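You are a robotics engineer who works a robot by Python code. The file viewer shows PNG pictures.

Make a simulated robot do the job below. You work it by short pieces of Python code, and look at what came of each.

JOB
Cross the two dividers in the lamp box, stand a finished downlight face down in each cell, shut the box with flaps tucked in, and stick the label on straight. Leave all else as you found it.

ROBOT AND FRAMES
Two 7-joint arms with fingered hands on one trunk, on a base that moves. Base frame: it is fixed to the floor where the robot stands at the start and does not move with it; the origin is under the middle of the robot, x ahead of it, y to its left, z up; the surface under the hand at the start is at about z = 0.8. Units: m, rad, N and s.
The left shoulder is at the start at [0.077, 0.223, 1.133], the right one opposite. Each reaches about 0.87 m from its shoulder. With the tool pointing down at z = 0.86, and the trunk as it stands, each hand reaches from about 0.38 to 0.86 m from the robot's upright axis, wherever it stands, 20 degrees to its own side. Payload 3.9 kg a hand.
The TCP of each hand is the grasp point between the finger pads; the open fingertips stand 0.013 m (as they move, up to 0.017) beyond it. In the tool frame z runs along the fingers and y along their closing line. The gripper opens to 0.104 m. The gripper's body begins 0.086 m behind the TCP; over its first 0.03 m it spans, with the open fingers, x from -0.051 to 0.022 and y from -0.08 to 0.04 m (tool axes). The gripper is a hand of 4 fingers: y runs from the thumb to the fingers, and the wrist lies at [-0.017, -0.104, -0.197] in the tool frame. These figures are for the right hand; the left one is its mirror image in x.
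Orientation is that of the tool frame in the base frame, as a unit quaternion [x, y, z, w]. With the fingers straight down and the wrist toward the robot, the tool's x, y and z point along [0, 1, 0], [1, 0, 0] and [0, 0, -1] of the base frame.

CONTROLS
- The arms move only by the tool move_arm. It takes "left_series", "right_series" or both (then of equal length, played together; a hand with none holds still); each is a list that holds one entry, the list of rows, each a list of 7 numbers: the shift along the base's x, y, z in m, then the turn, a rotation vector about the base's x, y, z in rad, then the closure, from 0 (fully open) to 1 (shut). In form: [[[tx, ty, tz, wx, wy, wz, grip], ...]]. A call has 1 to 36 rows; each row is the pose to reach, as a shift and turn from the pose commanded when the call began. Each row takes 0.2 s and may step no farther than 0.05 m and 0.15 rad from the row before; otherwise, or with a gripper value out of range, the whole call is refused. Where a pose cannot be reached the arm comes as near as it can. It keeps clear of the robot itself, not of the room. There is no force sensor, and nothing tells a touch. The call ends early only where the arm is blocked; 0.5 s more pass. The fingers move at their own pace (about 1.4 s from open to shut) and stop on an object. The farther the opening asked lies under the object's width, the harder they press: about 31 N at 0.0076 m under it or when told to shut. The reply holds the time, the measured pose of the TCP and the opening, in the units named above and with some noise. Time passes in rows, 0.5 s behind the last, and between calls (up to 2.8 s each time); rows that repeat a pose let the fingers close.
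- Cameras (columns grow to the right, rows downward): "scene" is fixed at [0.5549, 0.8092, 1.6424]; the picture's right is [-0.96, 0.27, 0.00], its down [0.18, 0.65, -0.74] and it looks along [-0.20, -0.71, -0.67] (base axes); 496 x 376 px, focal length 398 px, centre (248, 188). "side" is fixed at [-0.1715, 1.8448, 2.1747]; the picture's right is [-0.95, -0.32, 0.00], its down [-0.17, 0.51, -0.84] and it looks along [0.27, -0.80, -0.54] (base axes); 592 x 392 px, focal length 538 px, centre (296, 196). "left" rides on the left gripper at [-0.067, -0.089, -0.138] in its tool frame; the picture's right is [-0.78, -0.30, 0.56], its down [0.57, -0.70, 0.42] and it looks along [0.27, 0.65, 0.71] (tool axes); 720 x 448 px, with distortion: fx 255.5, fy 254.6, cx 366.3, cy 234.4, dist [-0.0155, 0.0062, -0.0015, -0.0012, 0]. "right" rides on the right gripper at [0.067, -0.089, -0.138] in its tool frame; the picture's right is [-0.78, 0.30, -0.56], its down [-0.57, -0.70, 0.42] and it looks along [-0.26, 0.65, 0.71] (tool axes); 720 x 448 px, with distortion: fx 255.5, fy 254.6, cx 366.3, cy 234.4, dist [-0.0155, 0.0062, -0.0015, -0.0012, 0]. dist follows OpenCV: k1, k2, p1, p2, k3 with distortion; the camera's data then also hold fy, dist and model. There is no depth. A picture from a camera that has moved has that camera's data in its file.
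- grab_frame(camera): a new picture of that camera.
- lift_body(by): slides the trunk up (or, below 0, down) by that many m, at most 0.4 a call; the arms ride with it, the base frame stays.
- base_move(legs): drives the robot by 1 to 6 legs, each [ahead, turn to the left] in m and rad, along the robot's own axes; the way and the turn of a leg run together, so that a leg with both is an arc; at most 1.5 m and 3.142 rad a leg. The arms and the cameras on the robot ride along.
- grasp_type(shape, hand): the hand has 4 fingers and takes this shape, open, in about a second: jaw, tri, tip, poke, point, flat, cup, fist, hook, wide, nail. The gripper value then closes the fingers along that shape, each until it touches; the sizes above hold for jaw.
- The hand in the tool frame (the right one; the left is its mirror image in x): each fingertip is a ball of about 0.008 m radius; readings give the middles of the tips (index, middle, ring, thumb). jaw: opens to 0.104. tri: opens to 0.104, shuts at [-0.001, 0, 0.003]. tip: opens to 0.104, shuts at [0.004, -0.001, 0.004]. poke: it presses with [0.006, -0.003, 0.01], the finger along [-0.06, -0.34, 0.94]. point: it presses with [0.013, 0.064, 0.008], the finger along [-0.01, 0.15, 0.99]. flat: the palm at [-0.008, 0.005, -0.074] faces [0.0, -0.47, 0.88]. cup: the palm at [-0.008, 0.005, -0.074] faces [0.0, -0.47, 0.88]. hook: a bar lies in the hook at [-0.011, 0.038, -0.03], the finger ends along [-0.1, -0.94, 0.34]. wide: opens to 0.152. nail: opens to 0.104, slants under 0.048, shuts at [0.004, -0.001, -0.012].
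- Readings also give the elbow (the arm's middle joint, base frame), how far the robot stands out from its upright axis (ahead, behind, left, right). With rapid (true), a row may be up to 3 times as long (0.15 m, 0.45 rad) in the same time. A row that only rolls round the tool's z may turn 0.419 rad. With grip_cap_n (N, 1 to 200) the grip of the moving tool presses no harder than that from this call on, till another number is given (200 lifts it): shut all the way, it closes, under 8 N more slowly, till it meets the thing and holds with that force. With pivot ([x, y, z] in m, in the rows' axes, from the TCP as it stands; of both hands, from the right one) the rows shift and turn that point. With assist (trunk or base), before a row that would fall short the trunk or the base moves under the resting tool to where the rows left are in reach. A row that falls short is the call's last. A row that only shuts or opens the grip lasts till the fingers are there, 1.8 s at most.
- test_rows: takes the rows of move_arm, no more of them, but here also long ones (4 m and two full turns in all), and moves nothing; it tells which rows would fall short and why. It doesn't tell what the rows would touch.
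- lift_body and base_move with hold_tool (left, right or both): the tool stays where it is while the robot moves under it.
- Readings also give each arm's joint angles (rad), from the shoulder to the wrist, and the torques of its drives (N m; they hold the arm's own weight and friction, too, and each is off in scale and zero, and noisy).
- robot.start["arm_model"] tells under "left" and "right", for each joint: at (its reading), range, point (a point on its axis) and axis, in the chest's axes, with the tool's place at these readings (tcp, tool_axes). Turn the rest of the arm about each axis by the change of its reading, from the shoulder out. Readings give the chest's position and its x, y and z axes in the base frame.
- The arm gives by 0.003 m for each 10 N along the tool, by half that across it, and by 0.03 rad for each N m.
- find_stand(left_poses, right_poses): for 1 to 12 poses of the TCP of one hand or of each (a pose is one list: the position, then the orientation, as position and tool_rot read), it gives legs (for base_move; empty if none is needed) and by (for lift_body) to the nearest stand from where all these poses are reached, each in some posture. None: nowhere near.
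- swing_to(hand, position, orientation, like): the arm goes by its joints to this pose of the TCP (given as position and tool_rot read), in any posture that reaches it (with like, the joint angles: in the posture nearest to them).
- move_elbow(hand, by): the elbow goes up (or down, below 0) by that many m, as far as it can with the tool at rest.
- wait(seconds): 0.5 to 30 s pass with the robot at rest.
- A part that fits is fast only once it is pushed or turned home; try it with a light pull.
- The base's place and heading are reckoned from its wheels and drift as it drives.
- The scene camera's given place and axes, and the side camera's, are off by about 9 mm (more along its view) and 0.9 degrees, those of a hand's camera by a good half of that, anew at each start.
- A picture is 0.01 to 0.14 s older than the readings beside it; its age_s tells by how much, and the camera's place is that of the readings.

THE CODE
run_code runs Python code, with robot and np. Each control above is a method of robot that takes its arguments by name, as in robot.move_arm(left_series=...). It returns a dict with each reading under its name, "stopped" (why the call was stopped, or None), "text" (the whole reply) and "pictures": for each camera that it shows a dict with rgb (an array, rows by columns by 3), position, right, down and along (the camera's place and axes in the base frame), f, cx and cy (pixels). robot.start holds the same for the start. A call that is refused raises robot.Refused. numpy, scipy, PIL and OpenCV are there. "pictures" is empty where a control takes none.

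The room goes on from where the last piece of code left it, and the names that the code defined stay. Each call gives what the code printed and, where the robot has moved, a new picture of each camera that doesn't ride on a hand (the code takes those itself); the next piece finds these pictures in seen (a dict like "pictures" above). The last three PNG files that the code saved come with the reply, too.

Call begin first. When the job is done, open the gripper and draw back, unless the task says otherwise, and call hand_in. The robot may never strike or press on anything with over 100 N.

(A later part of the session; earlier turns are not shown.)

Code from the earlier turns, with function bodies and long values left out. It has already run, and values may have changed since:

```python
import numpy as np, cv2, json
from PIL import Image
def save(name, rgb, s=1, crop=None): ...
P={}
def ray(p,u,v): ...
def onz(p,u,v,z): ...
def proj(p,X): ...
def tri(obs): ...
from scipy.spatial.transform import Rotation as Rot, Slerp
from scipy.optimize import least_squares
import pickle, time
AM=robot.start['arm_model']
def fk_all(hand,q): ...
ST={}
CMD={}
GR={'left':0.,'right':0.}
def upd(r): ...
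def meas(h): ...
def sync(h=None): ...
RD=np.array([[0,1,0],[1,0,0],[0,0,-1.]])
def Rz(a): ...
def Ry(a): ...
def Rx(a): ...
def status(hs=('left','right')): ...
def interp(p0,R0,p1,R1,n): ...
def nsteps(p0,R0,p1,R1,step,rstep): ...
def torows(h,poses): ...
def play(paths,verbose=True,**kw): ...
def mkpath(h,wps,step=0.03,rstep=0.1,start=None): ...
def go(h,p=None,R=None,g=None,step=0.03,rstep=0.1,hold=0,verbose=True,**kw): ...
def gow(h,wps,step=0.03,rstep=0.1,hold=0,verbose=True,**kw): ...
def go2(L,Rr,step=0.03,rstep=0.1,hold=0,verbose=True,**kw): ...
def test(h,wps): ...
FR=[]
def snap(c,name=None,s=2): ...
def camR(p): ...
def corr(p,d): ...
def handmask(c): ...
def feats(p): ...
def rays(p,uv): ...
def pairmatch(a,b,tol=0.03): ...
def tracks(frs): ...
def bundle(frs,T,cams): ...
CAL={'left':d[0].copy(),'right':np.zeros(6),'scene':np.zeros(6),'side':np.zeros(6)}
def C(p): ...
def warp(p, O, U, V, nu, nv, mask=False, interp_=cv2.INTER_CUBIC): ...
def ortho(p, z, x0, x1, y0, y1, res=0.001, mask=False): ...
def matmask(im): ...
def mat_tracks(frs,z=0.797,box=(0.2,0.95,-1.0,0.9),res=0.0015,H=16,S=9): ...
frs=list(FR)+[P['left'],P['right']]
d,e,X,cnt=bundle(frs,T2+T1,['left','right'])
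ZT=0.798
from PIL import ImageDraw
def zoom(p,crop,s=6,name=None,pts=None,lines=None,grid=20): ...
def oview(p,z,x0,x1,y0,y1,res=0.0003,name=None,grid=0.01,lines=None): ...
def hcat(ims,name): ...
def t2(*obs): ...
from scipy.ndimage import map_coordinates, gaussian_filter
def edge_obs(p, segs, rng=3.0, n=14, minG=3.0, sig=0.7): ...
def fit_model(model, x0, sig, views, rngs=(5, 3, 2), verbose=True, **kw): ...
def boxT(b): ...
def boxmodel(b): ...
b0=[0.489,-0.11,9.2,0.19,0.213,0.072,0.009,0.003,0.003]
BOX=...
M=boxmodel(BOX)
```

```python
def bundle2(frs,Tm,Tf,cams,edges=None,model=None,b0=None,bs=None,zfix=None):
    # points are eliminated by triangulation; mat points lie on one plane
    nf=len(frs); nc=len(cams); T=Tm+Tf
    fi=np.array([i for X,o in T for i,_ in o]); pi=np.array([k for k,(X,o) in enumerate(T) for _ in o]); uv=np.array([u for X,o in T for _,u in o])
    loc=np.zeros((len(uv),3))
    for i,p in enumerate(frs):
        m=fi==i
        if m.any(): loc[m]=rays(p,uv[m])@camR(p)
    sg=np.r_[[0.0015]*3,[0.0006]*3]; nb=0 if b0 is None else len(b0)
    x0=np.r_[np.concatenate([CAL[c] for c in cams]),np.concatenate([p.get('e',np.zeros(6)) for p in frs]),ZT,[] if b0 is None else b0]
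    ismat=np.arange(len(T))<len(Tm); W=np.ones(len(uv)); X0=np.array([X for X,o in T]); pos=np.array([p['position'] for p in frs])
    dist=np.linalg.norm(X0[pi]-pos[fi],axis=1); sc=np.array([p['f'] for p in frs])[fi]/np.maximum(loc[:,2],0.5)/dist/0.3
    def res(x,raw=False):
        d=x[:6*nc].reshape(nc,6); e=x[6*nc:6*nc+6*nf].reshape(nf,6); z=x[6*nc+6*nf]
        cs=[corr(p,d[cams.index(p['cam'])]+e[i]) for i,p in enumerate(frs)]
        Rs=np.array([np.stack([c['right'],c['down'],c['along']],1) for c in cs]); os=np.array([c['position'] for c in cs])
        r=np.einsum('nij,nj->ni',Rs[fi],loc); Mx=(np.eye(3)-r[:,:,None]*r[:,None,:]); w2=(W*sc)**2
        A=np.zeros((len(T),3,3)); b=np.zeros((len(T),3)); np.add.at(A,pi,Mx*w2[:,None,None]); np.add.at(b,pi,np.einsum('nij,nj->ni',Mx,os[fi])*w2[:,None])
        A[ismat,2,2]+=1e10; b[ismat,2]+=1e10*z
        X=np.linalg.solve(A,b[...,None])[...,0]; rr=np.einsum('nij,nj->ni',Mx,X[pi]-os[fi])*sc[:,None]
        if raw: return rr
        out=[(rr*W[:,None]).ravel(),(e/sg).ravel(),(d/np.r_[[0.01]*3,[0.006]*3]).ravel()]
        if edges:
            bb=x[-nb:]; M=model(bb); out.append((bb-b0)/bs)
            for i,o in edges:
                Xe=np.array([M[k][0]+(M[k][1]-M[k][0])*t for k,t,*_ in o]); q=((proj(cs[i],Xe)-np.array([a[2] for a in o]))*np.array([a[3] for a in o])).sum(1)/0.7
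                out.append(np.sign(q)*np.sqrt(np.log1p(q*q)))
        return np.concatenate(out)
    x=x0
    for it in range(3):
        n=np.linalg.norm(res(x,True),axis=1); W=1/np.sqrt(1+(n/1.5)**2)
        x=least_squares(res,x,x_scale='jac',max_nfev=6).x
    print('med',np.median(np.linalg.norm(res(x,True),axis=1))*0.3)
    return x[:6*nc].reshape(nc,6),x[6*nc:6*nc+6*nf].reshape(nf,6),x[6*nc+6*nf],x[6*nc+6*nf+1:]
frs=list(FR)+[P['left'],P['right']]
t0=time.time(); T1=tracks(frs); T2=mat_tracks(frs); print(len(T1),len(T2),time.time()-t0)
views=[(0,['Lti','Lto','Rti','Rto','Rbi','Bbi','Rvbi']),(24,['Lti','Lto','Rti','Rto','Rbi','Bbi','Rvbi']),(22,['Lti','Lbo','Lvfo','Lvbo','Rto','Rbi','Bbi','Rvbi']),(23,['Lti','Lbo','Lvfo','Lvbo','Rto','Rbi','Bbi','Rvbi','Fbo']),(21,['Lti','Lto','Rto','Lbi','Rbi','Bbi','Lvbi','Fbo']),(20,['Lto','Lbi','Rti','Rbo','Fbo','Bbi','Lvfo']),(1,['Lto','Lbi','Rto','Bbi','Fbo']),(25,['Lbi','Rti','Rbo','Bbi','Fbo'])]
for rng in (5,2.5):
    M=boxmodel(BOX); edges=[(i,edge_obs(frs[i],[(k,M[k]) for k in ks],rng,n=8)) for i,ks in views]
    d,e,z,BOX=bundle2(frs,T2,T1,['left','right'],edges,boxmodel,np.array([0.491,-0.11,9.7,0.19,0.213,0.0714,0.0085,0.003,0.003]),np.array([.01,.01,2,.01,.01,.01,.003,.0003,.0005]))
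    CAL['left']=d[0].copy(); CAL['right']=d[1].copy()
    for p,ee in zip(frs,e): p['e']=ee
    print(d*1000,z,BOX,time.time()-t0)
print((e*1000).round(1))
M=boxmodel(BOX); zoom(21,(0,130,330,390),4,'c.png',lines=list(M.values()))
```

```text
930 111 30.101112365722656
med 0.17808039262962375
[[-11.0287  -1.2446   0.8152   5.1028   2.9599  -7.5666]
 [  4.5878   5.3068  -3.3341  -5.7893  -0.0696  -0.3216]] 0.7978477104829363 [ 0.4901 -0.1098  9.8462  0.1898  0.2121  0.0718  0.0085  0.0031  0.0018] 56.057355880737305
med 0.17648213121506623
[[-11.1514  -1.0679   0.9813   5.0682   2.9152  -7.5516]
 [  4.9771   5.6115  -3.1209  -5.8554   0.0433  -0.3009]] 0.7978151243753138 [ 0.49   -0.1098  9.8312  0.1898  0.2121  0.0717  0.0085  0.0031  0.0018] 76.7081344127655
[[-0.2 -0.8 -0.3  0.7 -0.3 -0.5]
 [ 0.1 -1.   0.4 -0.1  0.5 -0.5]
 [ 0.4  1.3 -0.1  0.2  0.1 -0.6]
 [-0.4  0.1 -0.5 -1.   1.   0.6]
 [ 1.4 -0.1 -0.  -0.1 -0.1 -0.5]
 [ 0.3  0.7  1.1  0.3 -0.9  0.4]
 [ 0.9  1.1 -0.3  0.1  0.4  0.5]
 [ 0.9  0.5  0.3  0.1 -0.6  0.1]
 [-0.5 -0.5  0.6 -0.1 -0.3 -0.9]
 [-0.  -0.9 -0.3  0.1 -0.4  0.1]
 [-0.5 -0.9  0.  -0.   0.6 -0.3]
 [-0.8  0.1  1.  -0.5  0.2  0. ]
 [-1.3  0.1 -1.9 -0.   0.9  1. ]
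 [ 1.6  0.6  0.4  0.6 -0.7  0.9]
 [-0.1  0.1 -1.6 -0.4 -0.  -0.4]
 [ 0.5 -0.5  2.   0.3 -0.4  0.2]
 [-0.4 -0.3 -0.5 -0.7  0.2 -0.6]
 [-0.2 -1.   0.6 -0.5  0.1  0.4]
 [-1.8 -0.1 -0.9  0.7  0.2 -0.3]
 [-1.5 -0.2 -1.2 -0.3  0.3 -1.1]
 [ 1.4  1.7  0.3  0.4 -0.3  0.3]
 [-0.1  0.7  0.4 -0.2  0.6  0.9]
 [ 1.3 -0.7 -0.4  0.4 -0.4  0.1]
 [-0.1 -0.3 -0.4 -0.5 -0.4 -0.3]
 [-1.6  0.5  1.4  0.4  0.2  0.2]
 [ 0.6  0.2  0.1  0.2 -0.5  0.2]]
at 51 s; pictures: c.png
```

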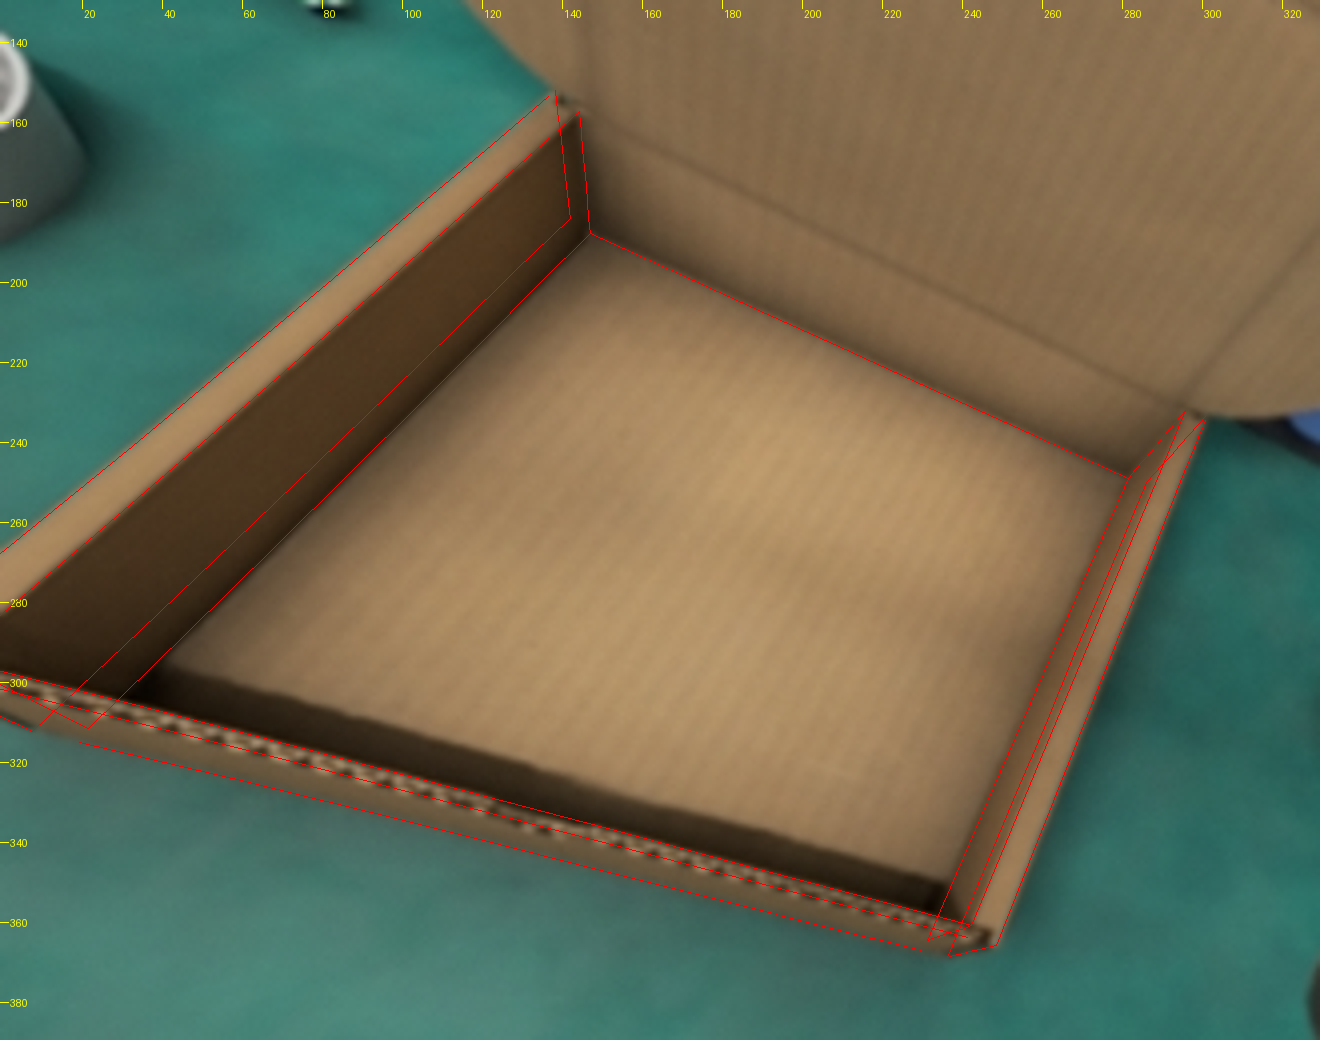

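```python
def divF(x):
    # frame: x normal (away from robot), y along, z up; origin = middle of the top edge
    return np.array(x[:3]),Rz(x[3])@Ry(x[4])@Rx(x[5])
def divsegs(o,R,L,H,t,c1=0.005,c2=0.010):
    f=lambda a,b,z:o+R@np.array([a,b,z]); M={}
    for n,s in(('n',-1),('f',1)):
        a=s*t/2
        M[n+'top1']=(f(a,0.01,0),f(a,L/2-c1,0)); M[n+'top2']=(f(a,-0.01,0),f(a,-L/2+c1,0))
        M[n+'bot1']=(f(a,0.035,-H),f(a,L/2-c2,-H)); M[n+'bot2']=(f(a,-0.035,-H),f(a,-L/2+c2,-H))
        M[n+'end1']=(f(a,L/2,-c1-0.002),f(a,L/2,-H+c2+0.002)); M[n+'end2']=(f(a,-L/2,-c1-0.002),f(a,-L/2,-H+c2+0.002))
    return M
def divmodel(x): return divsegs(*divF(x),x[6],x[7],x[8])
sg=[.005,.005,.005,2,3,1,.01,.005,.001]
DA=fit_model(divmodel,[0.401,0.6096,0.854,-13.1,0,0,0.198,0.054,0.003],sg,[(4,['ftop1','ftop2','nbot1','nbot2']),(5,['ftop1','ftop2','nbot1','nbot2','nend1','fend2','ntop1','ntop2']),(7,['ftop1','ftop2','nend1','nend2']),(10,['ntop1','ntop2','fbot1','fbot2','fend2']),(6,['ftop1','ftop2','nend1','nend2'])],rngs=(3,2,1.5),n=8)
DB=fit_model(divmodel,[0.3613,0.6195,0.854,-13.1,0,0,0.176,0.054,0.003],sg,[(4,['ftop1','ftop2','ntop2']),(5,['ftop1','ftop2','nbot1','nbot2','nend1','fend2']),(7,['ftop1','ftop2','nend1','nend2','nbot1','nbot2']),(10,['ntop1','ntop2','fbot1','fbot2','fend2']),(6,['ftop1','ftop2','nend1','nend2','nbot1','nbot2'])],rngs=(3,2,1.5),n=8)
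ls=list(divmodel(DA).values())+list(divmodel(DB).values())
zoom(7,(385,190,610,385),6,'a.png',lines=ls); zoom(10,(335,230,475,385),6,'b.png',lines=ls)
ims=[]
for x,f in((DA,7),(DB,7),(DA,5),(DA,6)):
    o,R=divF(x); res=0.00015
    ims.append(warp(C(f),o+R@np.array([-x[8]/2,0.11,0.005]),-R[:,1]*res,-R[:,2]*res,int(0.22/res),int(0.065/res) if x is DB else int(0.04/res)))
save('c.png',np.concatenate(ims,0))
```

```text
fit [  0.3997   0.6102   0.8553 -13.4875  -0.181    0.0452   0.1977   0.0512   0.0033] [(32, 0.03), (57, 0.04), (32, 0.07), (40, 0.03), (32, 0.04)]
fit [  0.3609   0.6195   0.8552 -13.4698  -0.0557   0.0337   0.1778   0.0519   0.0031] [(24, 0.06), (42, 0.1), (48, 0.04), (31, 0.11), (48, 0.04)]
at 51 s; pictures: a.png, b.png, c.png
```

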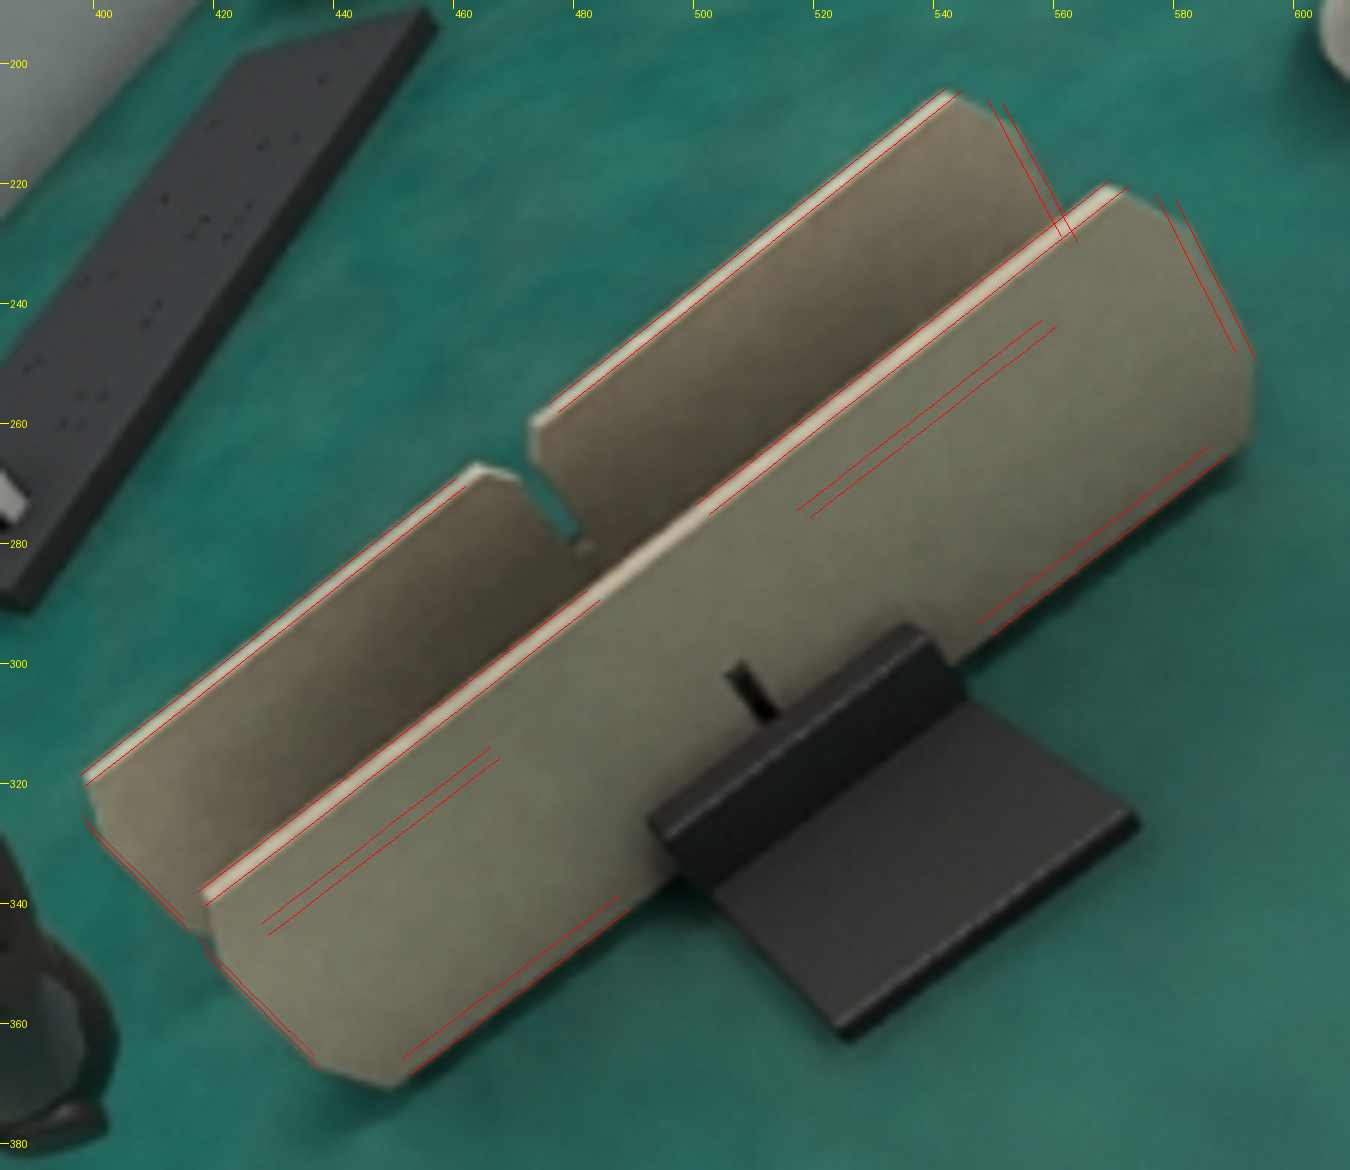

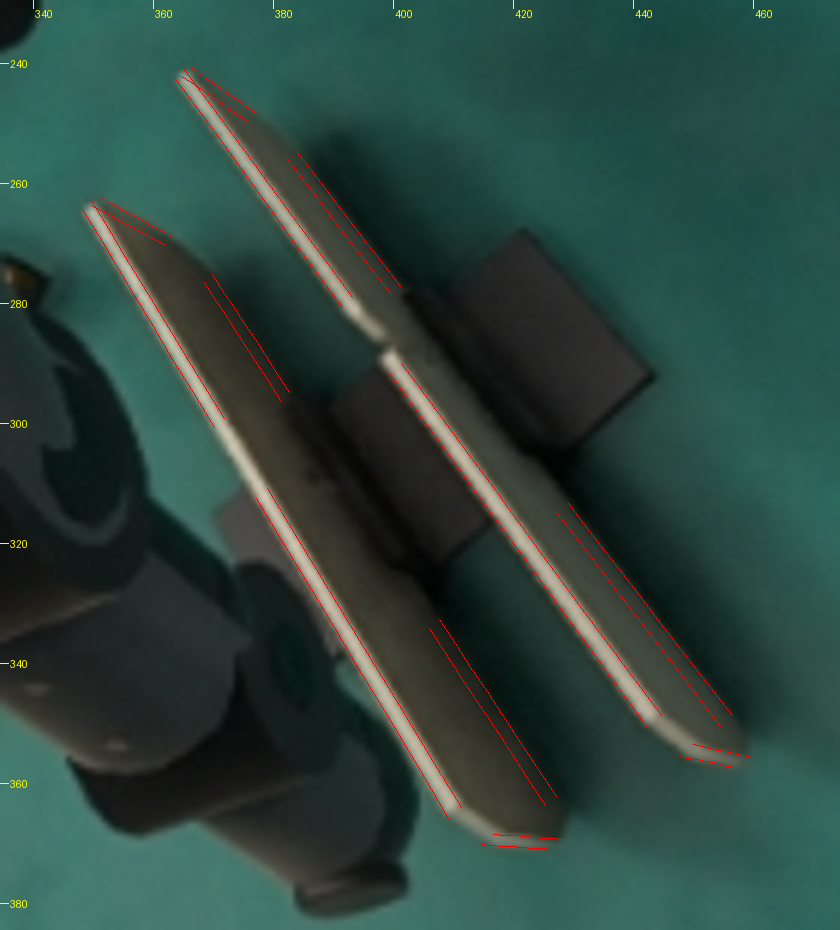

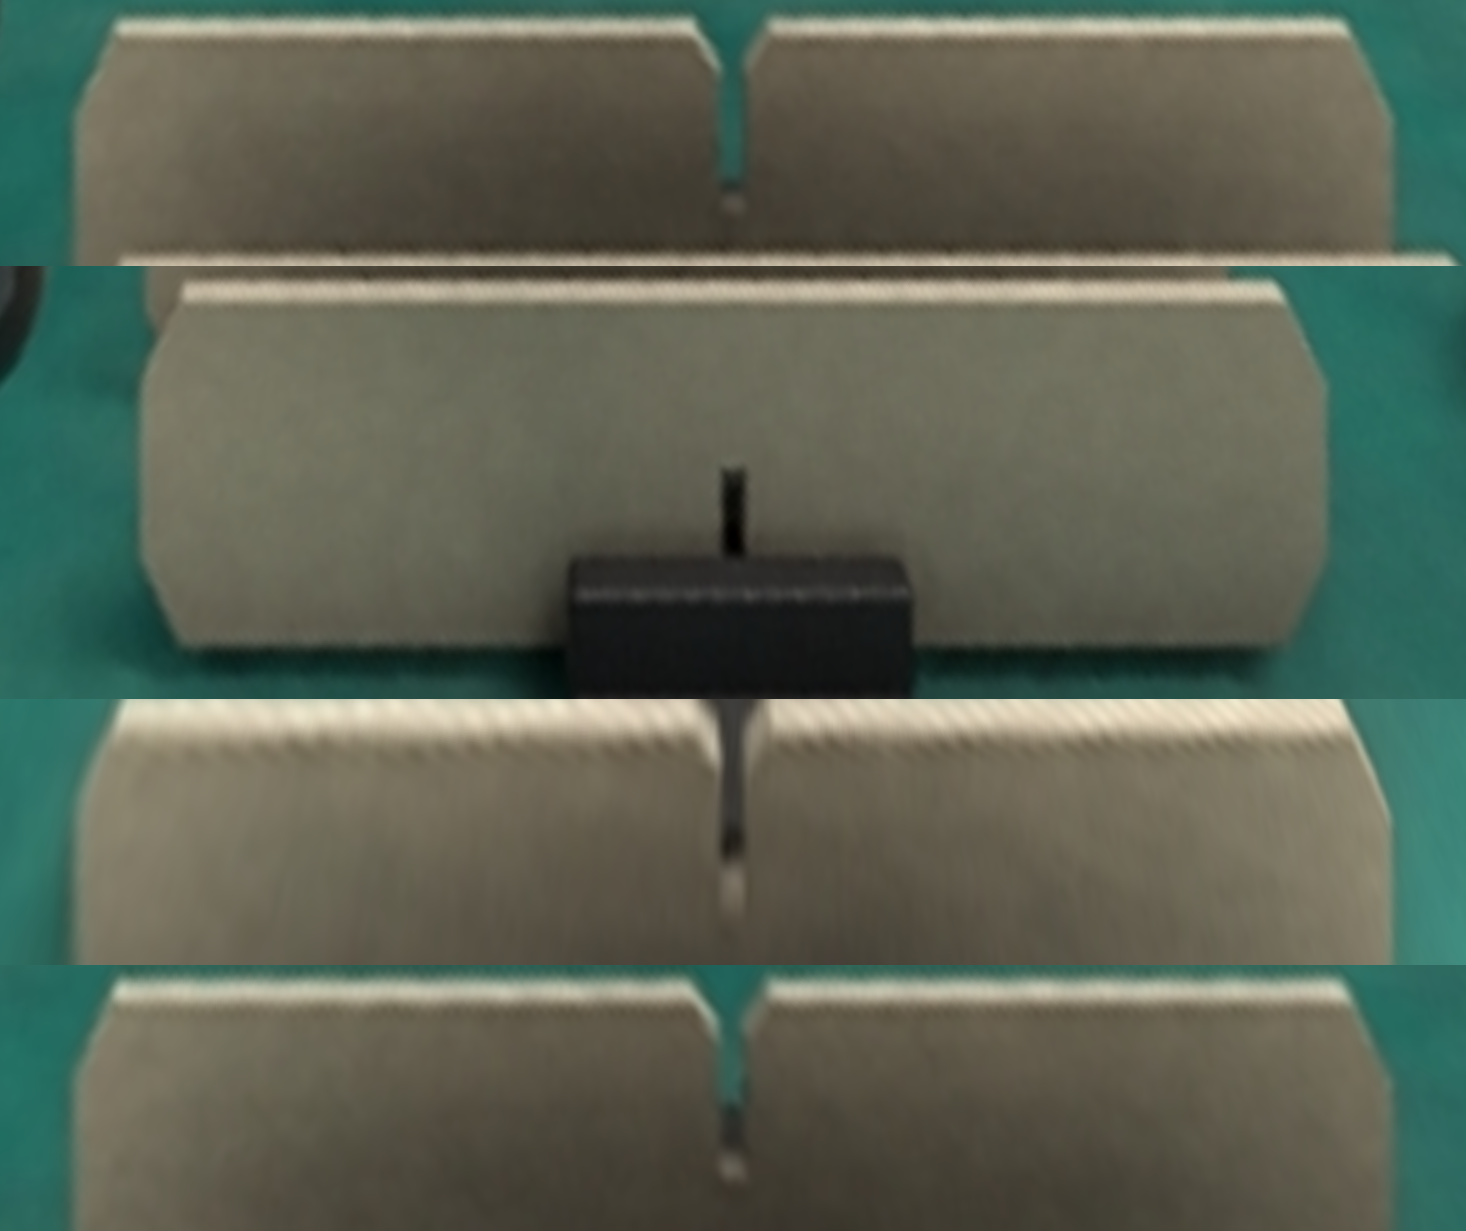

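```python
LIM=np.array(AM['left']['range'])
def chest(): return np.array(ST['chest position']),np.array(ST['chest axes']).T
def ik(h,p,R,q0,ch=None,wq=1e-3,qref=None,elz=None):
    cp,cR=ch if ch else chest(); pl=cR.T@(np.array(p)-cp); Rl=cR.T@R; qref=np.array(q0 if qref is None else qref)
    def res(q):
        t,Rt,pts,_=fk_all(h,q); r=np.r_[(t-pl)*3,Rot.from_matrix(Rt@Rl.T).as_rotvec(),wq*(q-qref)]
        if elz is not None: r=np.r_[r,0.05*(pts[3][2]-elz)]
        return r
    s=least_squares(res,np.clip(q0,LIM[:,0]+1e-3,LIM[:,1]-1e-3),bounds=(LIM[:,0],LIM[:,1]),max_nfev=60)
    return s.x,np.linalg.norm(s.fun[:6])
def postures(h,p,R,ch=None,show=True):
    out=[]
    for elz,q0 in((-0.25,[0.33,-0.1,-0.4,2.2,-0.3,-1.9,0.3]),(-0.2,[0.1,0.7,0.2,2.1,0.6,-1.6,0.3]),(-0.12,[0,1.1,0.2,2,1,-1.4,0.4]),(-0.04,[-0.3,1.5,0.3,2,1.2,-1.2,0.5]),(0.04,[-0.3,1.8,0.3,2,1.2,-1,0.8]),(0.12,[-0.6,2,0.3,2,0.9,-0.8,1])):
        q,e=ik(h,p,R,np.array(q0,float),ch,elz=elz); mg=np.minimum(q-LIM[:,0],LIM[:,1]-q)
        cp,cR=ch if ch else chest(); el=cp+cR@fk_all(h,q)[2][3]
        out.append((q,e,mg.min(),el))
        if show: print('  ',q.round(2),'err %.3f margin %.2f(j%d)'%(e,mg.min(),mg.argmin()+1),'elbow',el.round(2))
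    return out
TB=boxT(BOX); YB=BOX[2]
for cz in (1.2,1.28):
  ch=(np.array([0,0,cz]),np.eye(3)); print('chest',cz)
  for n,h,p,R in [('placeA','left',TB(0,0.05,0.04),Rz(YB)@RD),('placeA hi','left',TB(0,0.05,0.16),Rz(YB)@RD),('placeB','left',TB(0,0,0.04),Rz(YB-90)@RD),('placeB hi','left',TB(0,0,0.16),Rz(YB-90)@RD),('holdA','right',TB(0,-0.07,0.04),Rz(YB)@Rx(20)@RD)]:
    print(n); postures(h,p,R,ch)
```

```text
chest 1.2
placeA
   [ 0.44  0.15 -1.05  1.77 -0.17 -1.67  1.31] err 0.000 margin 0.33(j6) elbow [0.21 0.23 0.94]
   [ 0.71  0.35 -1.26  1.84  0.12 -1.68  1.6 ] err 0.000 margin 0.33(j6) elbow [0.28 0.27 1.  ]
   [ 1.03  0.47 -1.52  1.9   0.4  -1.59  1.9 ] err 0.000 margin 0.41(j6) elbow [0.34 0.28 1.08]
   [ 1.34  0.5  -1.76  1.93  0.61 -1.45  2.13] err 0.000 margin 0.56(j6) elbow [0.37 0.27 1.15]
   [-1.15  2.57  0.87  2.45  0.64 -0.85  2.21] err 0.581 margin 0.00(j1) elbow [0.24 0.4  1.34]
   [-1.15  2.57  0.87  2.45  0.64 -0.85  2.21] err 0.581 margin 0.00(j1) elbow [0.24 0.4  1.34]
placeA hi
   [ 0.34 -0.25 -0.77  1.83 -0.52 -1.84  0.84] err 0.000 margin 0.15(j2) elbow [0.17 0.12 0.95]
   [ 0.73  0.22 -1.01  1.97  0.12 -1.96  1.38] err 0.000 margin 0.04(j6) elbow [0.29 0.24 1.  ]
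   [ 1.02  0.45 -1.21  2.05  0.48 -1.87  1.71] err 0.000 margin 0.14(j6) elbow [0.34 0.28 1.08]
   [ 1.28  0.57 -1.4   2.09  0.71 -1.72  1.92] err 0.000 margin 0.29(j6) elbow [0.37 0.29 1.16]
   [-1.15  2.57  1.16  2.45  0.93 -1.01  2.05] err 0.413 margin 0.00(j1) elbow [0.24 0.39 1.34]
   [-1.15  2.57  1.16  2.45  0.93 -1.01  2.05] err 0.413 margin 0.00(j1) elbow [0.24 0.39 1.34]
placeB
   [ 0.42 -0.02 -0.61  1.66  0.6  -1.43 -0.55] err 0.000 margin 0.38(j2) elbow [0.21 0.19 0.95]
   [ 0.68  0.35 -0.93  1.72  0.92 -1.14 -0.25] err 0.000 margin 0.75(j2) elbow [0.28 0.28 1.  ]
   [ 0.98  0.55 -1.26  1.75  1.12 -0.85 -0.06] err 0.000 margin 0.76(j4) elbow [0.33 0.31 1.08]
   [ 1.28  0.62 -1.58  1.77  1.25 -0.58  0.09] err 0.000 margin 0.75(j4) elbow [0.36 0.3  1.15]
   [ 1.59  0.57 -1.93  1.77  1.35 -0.28  0.26] err 0.000 margin 0.64(j3) elbow [0.38 0.27 1.23]
   [-1.15  2.57  0.94  2.34  1.33 -0.13  0.25] err 0.589 margin 0.00(j2) elbow [0.24 0.4  1.34]
placeB hi
   [ 0.53 -0.2  -0.44  1.78  0.52 -1.76 -0.5 ] err 0.000 margin 0.21(j2) elbow [0.23 0.14 0.97]
   [ 0.71  0.21 -0.68  1.85  0.9  -1.51 -0.22] err 0.000 margin 0.50(j6) elbow [0.29 0.24 1.  ]
   [ 0.97  0.52 -0.95  1.89  1.16 -1.19 -0.04] err 0.000 margin 0.62(j4) elbow [0.33 0.3  1.08]
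   [ 1.22  0.68 -1.22  1.91  1.34 -0.93  0.05] err 0.000 margin 0.60(j4) elbow [0.35 0.32 1.16]
   [-1.15  2.57  1.21  2.29  1.71 -0.31  0.05] err 0.415 margin 0.00(j1) elbow [0.24 0.39 1.34]
   [-1.15  2.57  1.21  2.29  1.71 -0.31  0.05] err 0.415 margin 0.00(j1) elbow [0.24 0.39 1.34]
holdA
   [ 0.07 -0.4   0.23  2.05  0.14 -1.54 -0.32] err 0.000 margin 0.00(j2) elbow [ 0.12 -0.12  0.93]
   [ 0.    0.84 -0.41  2.14  0.69 -0.96  0.65] err 0.000 margin 0.37(j4) elbow [ 0.1  -0.43  1.  ]
   [ 0.18  1.17 -0.7   2.15  0.69 -0.71  0.95] err 0.000 margin 0.36(j4) elbow [ 0.13 -0.48  1.08]
   [ 0.53  1.39 -1.15  2.15  0.54 -0.5   1.31] err 0.000 margin 0.37(j4) elbow [ 0.17 -0.49  1.15]
   [ 0.97  1.45 -1.68  2.11  0.25 -0.34  1.74] err 0.000 margin 0.41(j4) elbow [ 0.2  -0.49  1.2 ]
   [-1.15  2.57  0.45  1.98 -0.52 -0.19  3.  ] err 0.142 margin 0.00(j1) elbow [ 0.24 -0.41  1.33]
chest 1.28
placeA
   [ 0.44  0.2  -1.16  1.6  -0.17 -1.49  1.46] err 0.000 margin 0.52(j6) elbow [0.21 0.24 1.02]
   [ 0.72  0.35 -1.42  1.67  0.1  -1.49  1.74] err 0.000 margin 0.51(j6) elbow [0.28 0.27 1.07]
   [ 1.07  0.41 -1.73  1.72  0.38 -1.41  2.05] err 0.000 margin 0.60(j6) elbow [0.34 0.26 1.15]
   [ 1.39  0.36 -2.01  1.76  0.6  -1.26  2.31] err 0.000 margin 0.56(j3) elbow [0.37 0.23 1.23]
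   [-1.15  2.57  0.72  2.43  0.47 -0.76  2.3 ] err 0.723 margin 0.00(j1) elbow [0.24 0.4  1.41]
   [-1.15  2.57  0.72  2.43  0.47 -0.76  2.3 ] err 0.723 margin 0.00(j2) elbow [0.24 0.4  1.41]
placeA hi
   [ 0.03 -0.4  -0.72  1.7  -0.76 -1.51  0.75] err 0.000 margin 0.00(j2) elbow [0.1  0.09 1.02]
   [ 0.71  0.32 -1.18  1.9   0.13 -1.77  1.54] err 0.000 margin 0.23(j6) elbow [0.28 0.26 1.08]
   [ 1.02  0.48 -1.42  1.96  0.43 -1.68  1.84] err 0.000 margin 0.32(j6) elbow [0.34 0.29 1.16]
   [ 1.31  0.54 -1.64  2.    0.63 -1.54  2.06] err 0.000 margin 0.46(j6) elbow [0.37 0.28 1.23]
   [-1.15  2.57  0.96  2.45  0.73 -0.9   2.16] err 0.518 margin 0.00(j1) elbow [0.24 0.4  1.42]
   [-1.15  2.57  0.96  2.45  0.73 -0.9   2.16] err 0.518 margin 0.00(j1) elbow [0.24 0.4  1.42]
placeB
   [ 0.43  0.08 -0.74  1.5   0.69 -1.18 -0.57] err 0.000 margin 0.48(j2) elbow [0.21 0.21 1.03]
   [ 0.69  0.35 -1.09  1.55  0.95 -0.92 -0.3 ] err 0.000 margin 0.76(j2) elbow [0.28 0.27 1.08]
   [ 1.02  0.49 -1.48  1.58  1.14 -0.61 -0.07] err 0.000 margin 0.89(j2) elbow [0.34 0.29 1.15]
   [ 1.34  0.48 -1.86  1.59  1.23 -0.31  0.18] err 0.000 margin 0.70(j3) elbow [0.37 0.26 1.23]
   [-1.15  2.57  0.83  2.34  1.3  -0.06  0.2 ] err 0.739 margin 0.00(j2) elbow [0.24 0.4  1.41]
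   [-1.15  2.57  0.83  2.34  1.3  -0.06  0.2 ] err 0.739 margin 0.00(j2) elbow [0.24 0.4  1.41]
placeB hi
   [ 0.4  -0.17 -0.49  1.7   0.48 -1.59 -0.61] err 0.000 margin 0.23(j2) elbow [0.2  0.15 1.03]
   [ 0.69  0.32 -0.85  1.78  0.92 -1.26 -0.24] err 0.000 margin 0.73(j2) elbow [0.28 0.27 1.08]
   [ 0.97  0.56 -1.16  1.82  1.13 -0.97 -0.05] err 0.000 margin 0.70(j4) elbow [0.33 0.31 1.16]
   [ 1.25  0.66 -1.46  1.83  1.28 -0.7   0.07] err 0.000 margin 0.68(j4) elbow [0.36 0.31 1.23]
   [ 1.56  0.65 -1.78  1.84  1.41 -0.43  0.18] err 0.000 margin 0.68(j4) elbow [0.37 0.29 1.31]
   [-1.15  2.57  1.02  2.33  1.43 -0.18  0.2 ] err 0.524 margin 0.00(j1) elbow [0.24 0.4  1.42]
holdA
   [-0.08  0.54 -0.36  1.94  0.59 -0.93  0.37] err 0.000 margin 0.58(j4) elbow [ 0.07 -0.36  1.03]
   [ 0.03  0.84 -0.59  1.95  0.61 -0.73  0.67] err 0.000 margin 0.56(j4) elbow [ 0.1  -0.43  1.08]
   [ 0.3   1.14 -1.01  1.94  0.47 -0.48  1.14] err 0.000 margin 0.57(j4) elbow [ 0.15 -0.47  1.15]
   [ 0.67  1.27 -1.49  1.89  0.1  -0.3   1.73] err 0.000 margin 0.63(j4) elbow [ 0.2  -0.48  1.21]
   [ 1.05  1.26 -1.93  1.76 -0.56 -0.19  2.59] err 0.000 margin 0.41(j7) elbow [ 0.25 -0.46  1.26]
   [-1.15  2.57  0.57  2.09  2.86  0.25 -0.35] err 0.295 margin 0.00(j1) elbow [ 0.24 -0.4   1.41]
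at 51 s; pictures: none, as the robot has not moved
```

```python
def swing(h,p,R,like=None):
    kw={} if like is None else dict(like=[float(a) for a in like])
    r=upd(robot.swing_to(hand=h,position=[float(a) for a in p],orientation=[float(a) for a in Rot.from_matrix(R).as_quat()],**kw))
    CMD[h]=(np.array(p,float),R); status([h])
    if r['stopped'] or np.linalg.norm(meas(h)[0]-p)>0.008: print(r['text']); raise RuntimeError('swing')
def shape(h,s):
    upd(robot.grasp_type(shape=s,hand=h)); GR[h]=0.
def grip(h,g,n=1,**kw):
    p,R=CMD[h]; play({h:[(p,R,g)]*n},False,**kw); print('g',round(g,3),'w',ST[h+'_width'],np.array(ST[h+'_fingertips']).round(4).tolist())
go('left',[0.45,0.25,1.05],Rz(-20)@RD)
go('left',[0.42,0.50,1.08],Rz(-13.5)@RD)
pp=np.array([0.42,0.60,1.0]); ps=postures('left',pp,Rz(-13.5)@RD)
swing('left',pp,Rz(-13.5)@RD,ps[1][0])
for s in('jaw','tri','tip'):
    shape('left',s); print(s)
    for g in(0.5,0.75,0.95): grip('left',g)
    snap('left',s+'.png')
```

```text
left p [0.4501 0.2499 1.0504] err [ 0.1 -0.1  0.4] rerr [-0.2  0.   0. ] w 0.1037 q [-0.61  1.9   0.29  2.48  0.96 -0.62  0.92] el [0.09 0.5  1.37]
t 52.7 base [0.0013, 0.0008, -0.004] chest z 1.2815 stopped None
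left p [0.419  0.4999 1.0803] err [-1.  -0.1  0.3] rerr [-0.1  0.3  0.1] w 0.1037 q [-0.83  1.33  0.8   2.11  1.58 -0.99 -0.11] el [-0.03  0.5   1.27]
t 55.1 base [0.0013, 0.0008, -0.004] chest z 1.2812 stopped None
   [ 0.23  0.46  0.91  1.7   0.71 -1.82 -0.82] err 0.000 margin 0.18(j6) elbow [0.16 0.37 1.04]
   [-0.12  0.75  0.69  1.74  1.12 -1.52 -0.59] err 0.000 margin 0.49(j6) elbow [0.06 0.43 1.08]
   [-0.4   1.06  0.56  1.74  1.43 -1.19 -0.49] err 0.000 margin 0.76(j1) elbow [0.01 0.48 1.16]
   [-0.62  1.33  0.51  1.72  1.7  -0.92 -0.49] err 0.000 margin 0.53(j1) elbow [0.   0.5  1.24]
   [-0.92  1.59  0.58  1.68  2.03 -0.69 -0.59] err 0.000 margin 0.23(j1) elbow [0.02 0.51 1.32]
   [-1.15  1.7   0.72  1.65  2.21 -0.61 -0.69] err 0.000 margin 0.00(j1) elbow [0.04 0.5  1.35]
left p [0.4202 0.6004 1.0005] err [0.2 0.4 0.5] rerr [-0.2  0.   0.1] w 0.1037 q [-0.13  0.76  0.68  1.73  1.13 -1.51 -0.58] el [0.06 0.44 1.08]
t 56.9 base [0.0013, 0.0008, -0.004] chest z 1.2817 stopped None
jaw
g 0.5 w 0.0507 [[-0.0102, 0.0326, 0.0044], [0.0107, 0.0325, 0.0039], [0.0326, 0.0332, -0.0006], [0.0005, -0.0344, 0.0033]]
g 0.75 w 0.0264 [[-0.0087, 0.0217, 0.0046], [0.0113, 0.0216, 0.0045], [0.0315, 0.021, 0.0], [0.0003, -0.0224, 0.0026]]
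g 0.95 w 0.0037 [[-0.0085, 0.0101, 0.0037], [0.0105, 0.0102, 0.0037], [0.0304, 0.0106, 0.0005], [0.0005, -0.0101, 0.0035]]
frame 24 left
tri
g 0.5 w 0.052 [[-0.0097, 0.0335, 0.0039], [0.0112, 0.0346, 0.0032], [0.0295, -0.007, -0.0546], [-0.0005, -0.0349, 0.0026]]
g 0.75 w 0.0255 [[-0.0087, 0.0207, 0.0042], [0.0121, 0.0198, 0.0043], [0.0295, -0.007, -0.0546], [-0.0003, -0.0207, 0.0029]]
g 0.95 w 0.0058 [[-0.0077, 0.0097, 0.0026], [0.0114, 0.009, 0.0018], [0.0304, -0.0071, -0.0546], [0.0007, -0.009, 0.002]]
frame 25 left
tip
g 0.5 w 0.0509 [[-0.01, 0.0334, 0.0045], [0.0111, -0.0031, -0.0458], [0.0299, -0.007, -0.0552], [0.0, -0.0345, 0.0034]]
g 0.75 w 0.0273 [[-0.0091, 0.0191, 0.0045], [0.0111, -0.0031, -0.0458], [0.0299, -0.007, -0.0552], [-0.0004, -0.0218, 0.0035]]
g 0.95 w 0.0047 [[-0.007, 0.0049, 0.0034], [0.0104, -0.0045, -0.0471], [0.03, -0.0071, -0.0556], [0.0012, -0.0084, 0.002]]
frame 26 left
at 74 s; pictures: scene, side, jaw.png, tri.png, tip.png
```

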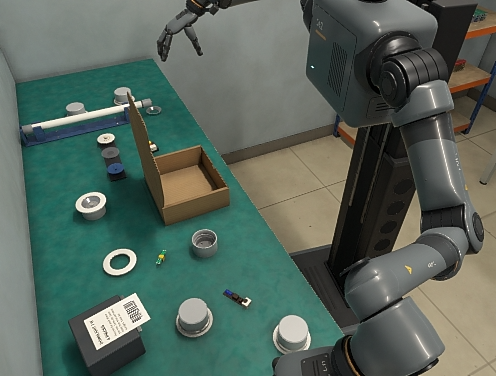

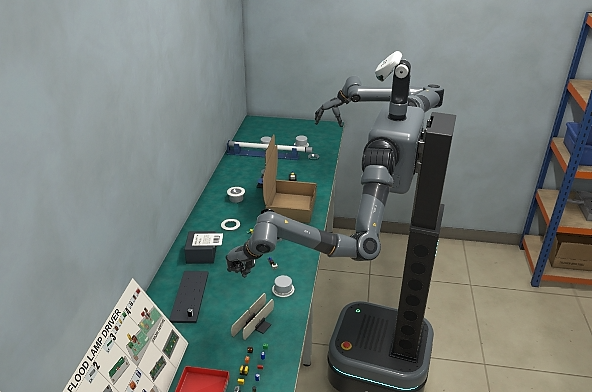

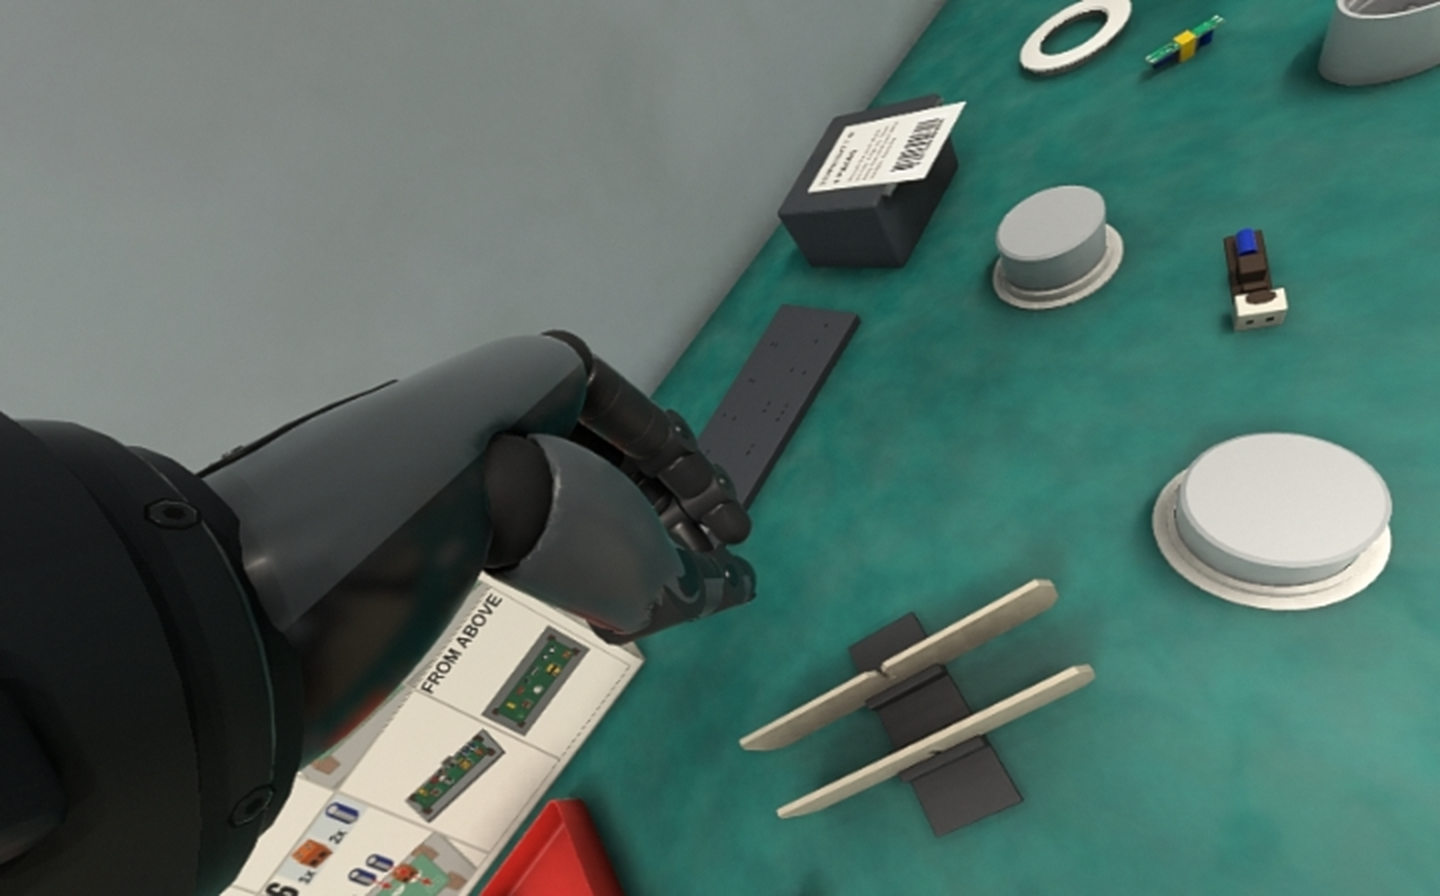

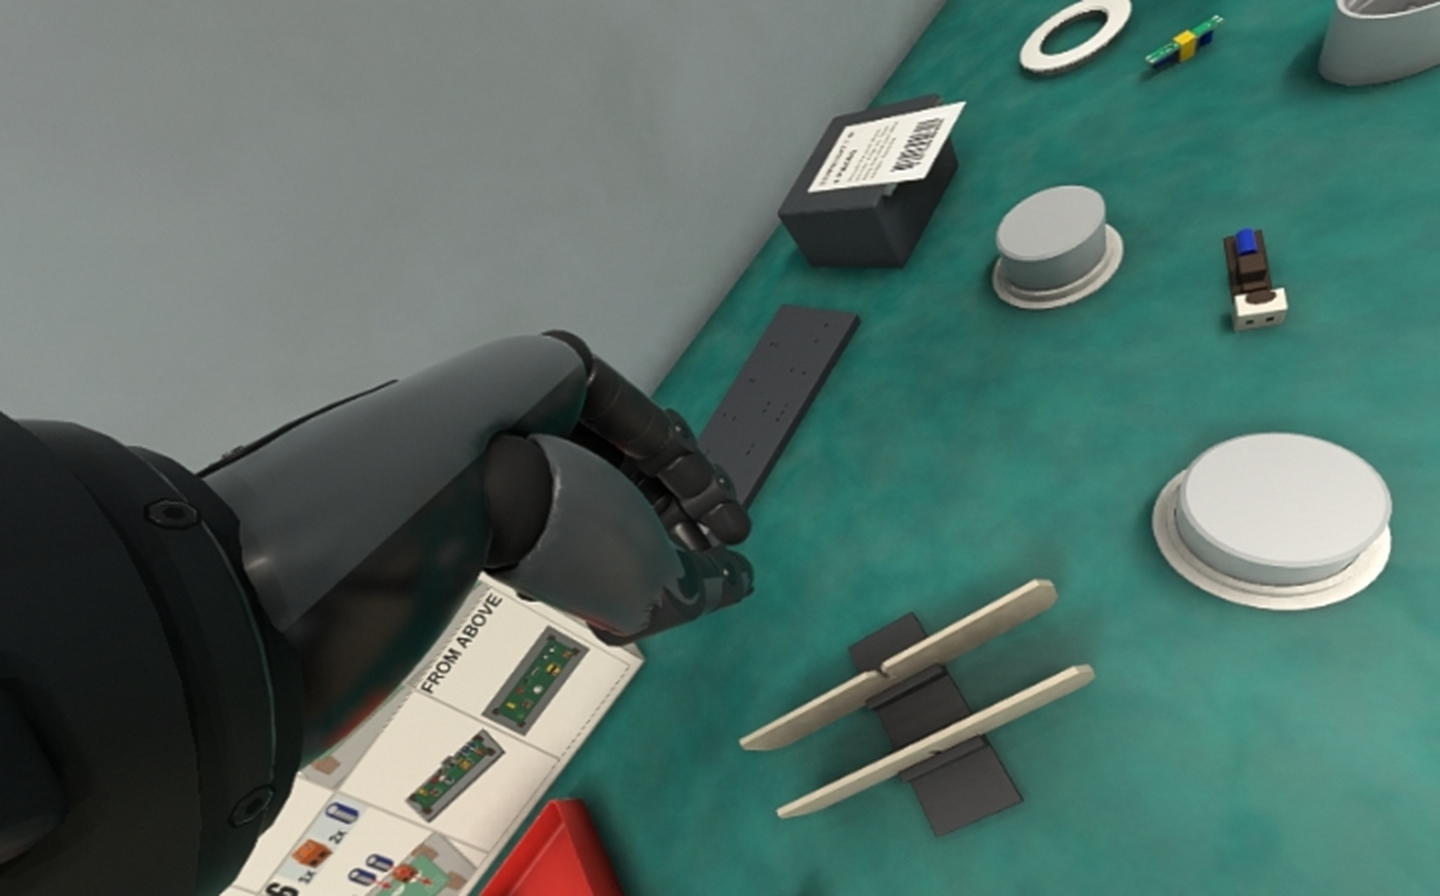

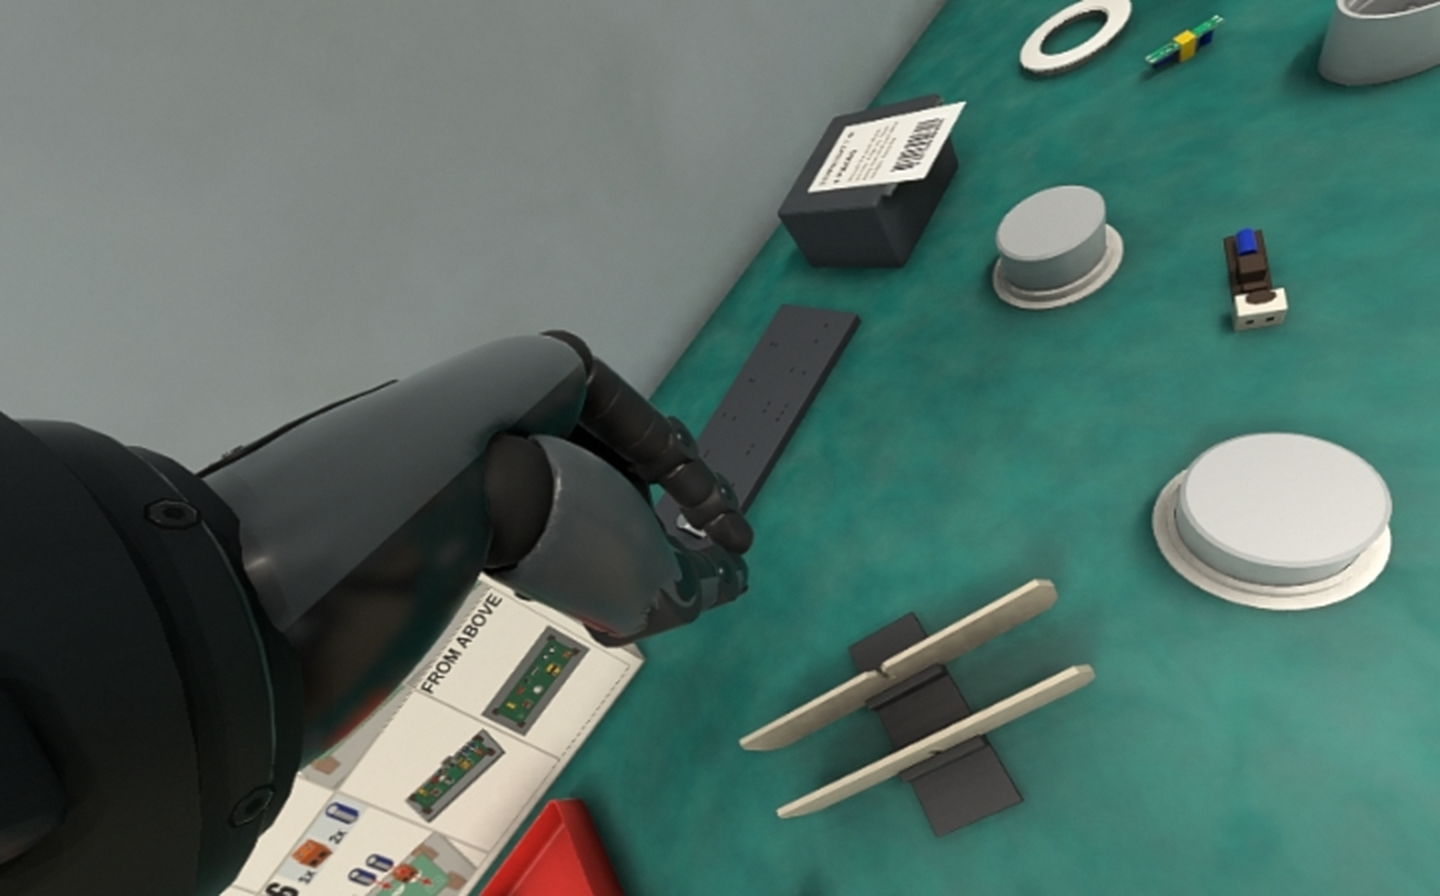

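```python
shape('left','jaw')
pp=np.array([0.45,-0.35,1.08]); Rr=Rx(40)@RD; ps=postures('right',pp,Rr)
swing('right',pp,Rr,ps[2][0])
test('right',[([0.45,-0.08,1.02],Rr)])
pl=np.array([0.47,0.22,1.12]); Rl=Rz(-45)@Ry(-10)@RD; ps=postures('left',pl,Rl)
```

```text
[ 0.23  0.12  0.76  2.21  0.96 -2.01  0.17] err 0.000 margin 0.00(j6) elbow [ 0.16 -0.27  1.01]
   [-0.25  0.74  0.53  2.21  1.46 -1.36  0.39] err 0.000 margin 0.30(j4) elbow [ 0.03 -0.43  1.08]
   [-0.45  1.05  0.51  2.2   1.67 -1.05  0.39] err 0.000 margin 0.32(j4) elbow [-0.   -0.48  1.16]
   [-0.65  1.31  0.56  2.17  1.89 -0.8   0.33] err 0.000 margin 0.34(j4) elbow [-0.01 -0.5   1.24]
   [-0.96  1.55  0.75  2.13  2.18 -0.6   0.17] err 0.000 margin 0.20(j1) elbow [ 0.01 -0.51  1.32]
   [-1.15  1.63  0.9   2.1   2.33 -0.54  0.07] err 0.000 margin 0.00(j1) elbow [ 0.02 -0.5   1.34]
right p [ 0.4501 -0.3499  1.0804] err [0.1 0.1 0.4] rerr [ 0.2 -0.1  0.2] w 0.1038 q [-0.44  1.04  0.51  2.2   1.67 -1.06  0.4 ] el [-0.   -0.48  1.15]
t 77.4 base [0.0013, 0.0008, -0.004] chest z 1.2805 stopped None
every row is in reach
right fingertips at the last pose, as now bent (base frame): [[0.509, -0.069, 1.025], [0.51, -0.086, 1.01], [0.51, -0.107, 0.998], [0.39, -0.079, 1.019]]
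   [ 0.2   0.37  0.21  2.42  0.98 -1.82 -0.22] err 0.000 margin 0.09(j4) elbow [0.16 0.33 1.03]
   [ 0.09  0.77  0.16  2.43  1.2  -1.49 -0.08] err 0.000 margin 0.08(j4) elbow [0.12 0.43 1.08]
   [ 0.    1.13  0.14  2.43  1.37 -1.18  0.  ] err 0.000 margin 0.08(j4) elbow [0.1  0.49 1.16]
   [-0.08  1.42  0.15  2.43  1.5  -0.91  0.04] err 0.000 margin 0.08(j4) elbow [0.09 0.51 1.24]
   [-0.22  1.7   0.24  2.42  1.65 -0.67  0.03] err 0.000 margin 0.10(j4) elbow [0.08 0.51 1.32]
   [-1.01  1.89  0.97  2.37  1.77 -0.5  -0.02] err 0.000 margin 0.14(j1) elbow [0.09 0.5  1.38]
at 78 s; pictures: scene, side
```

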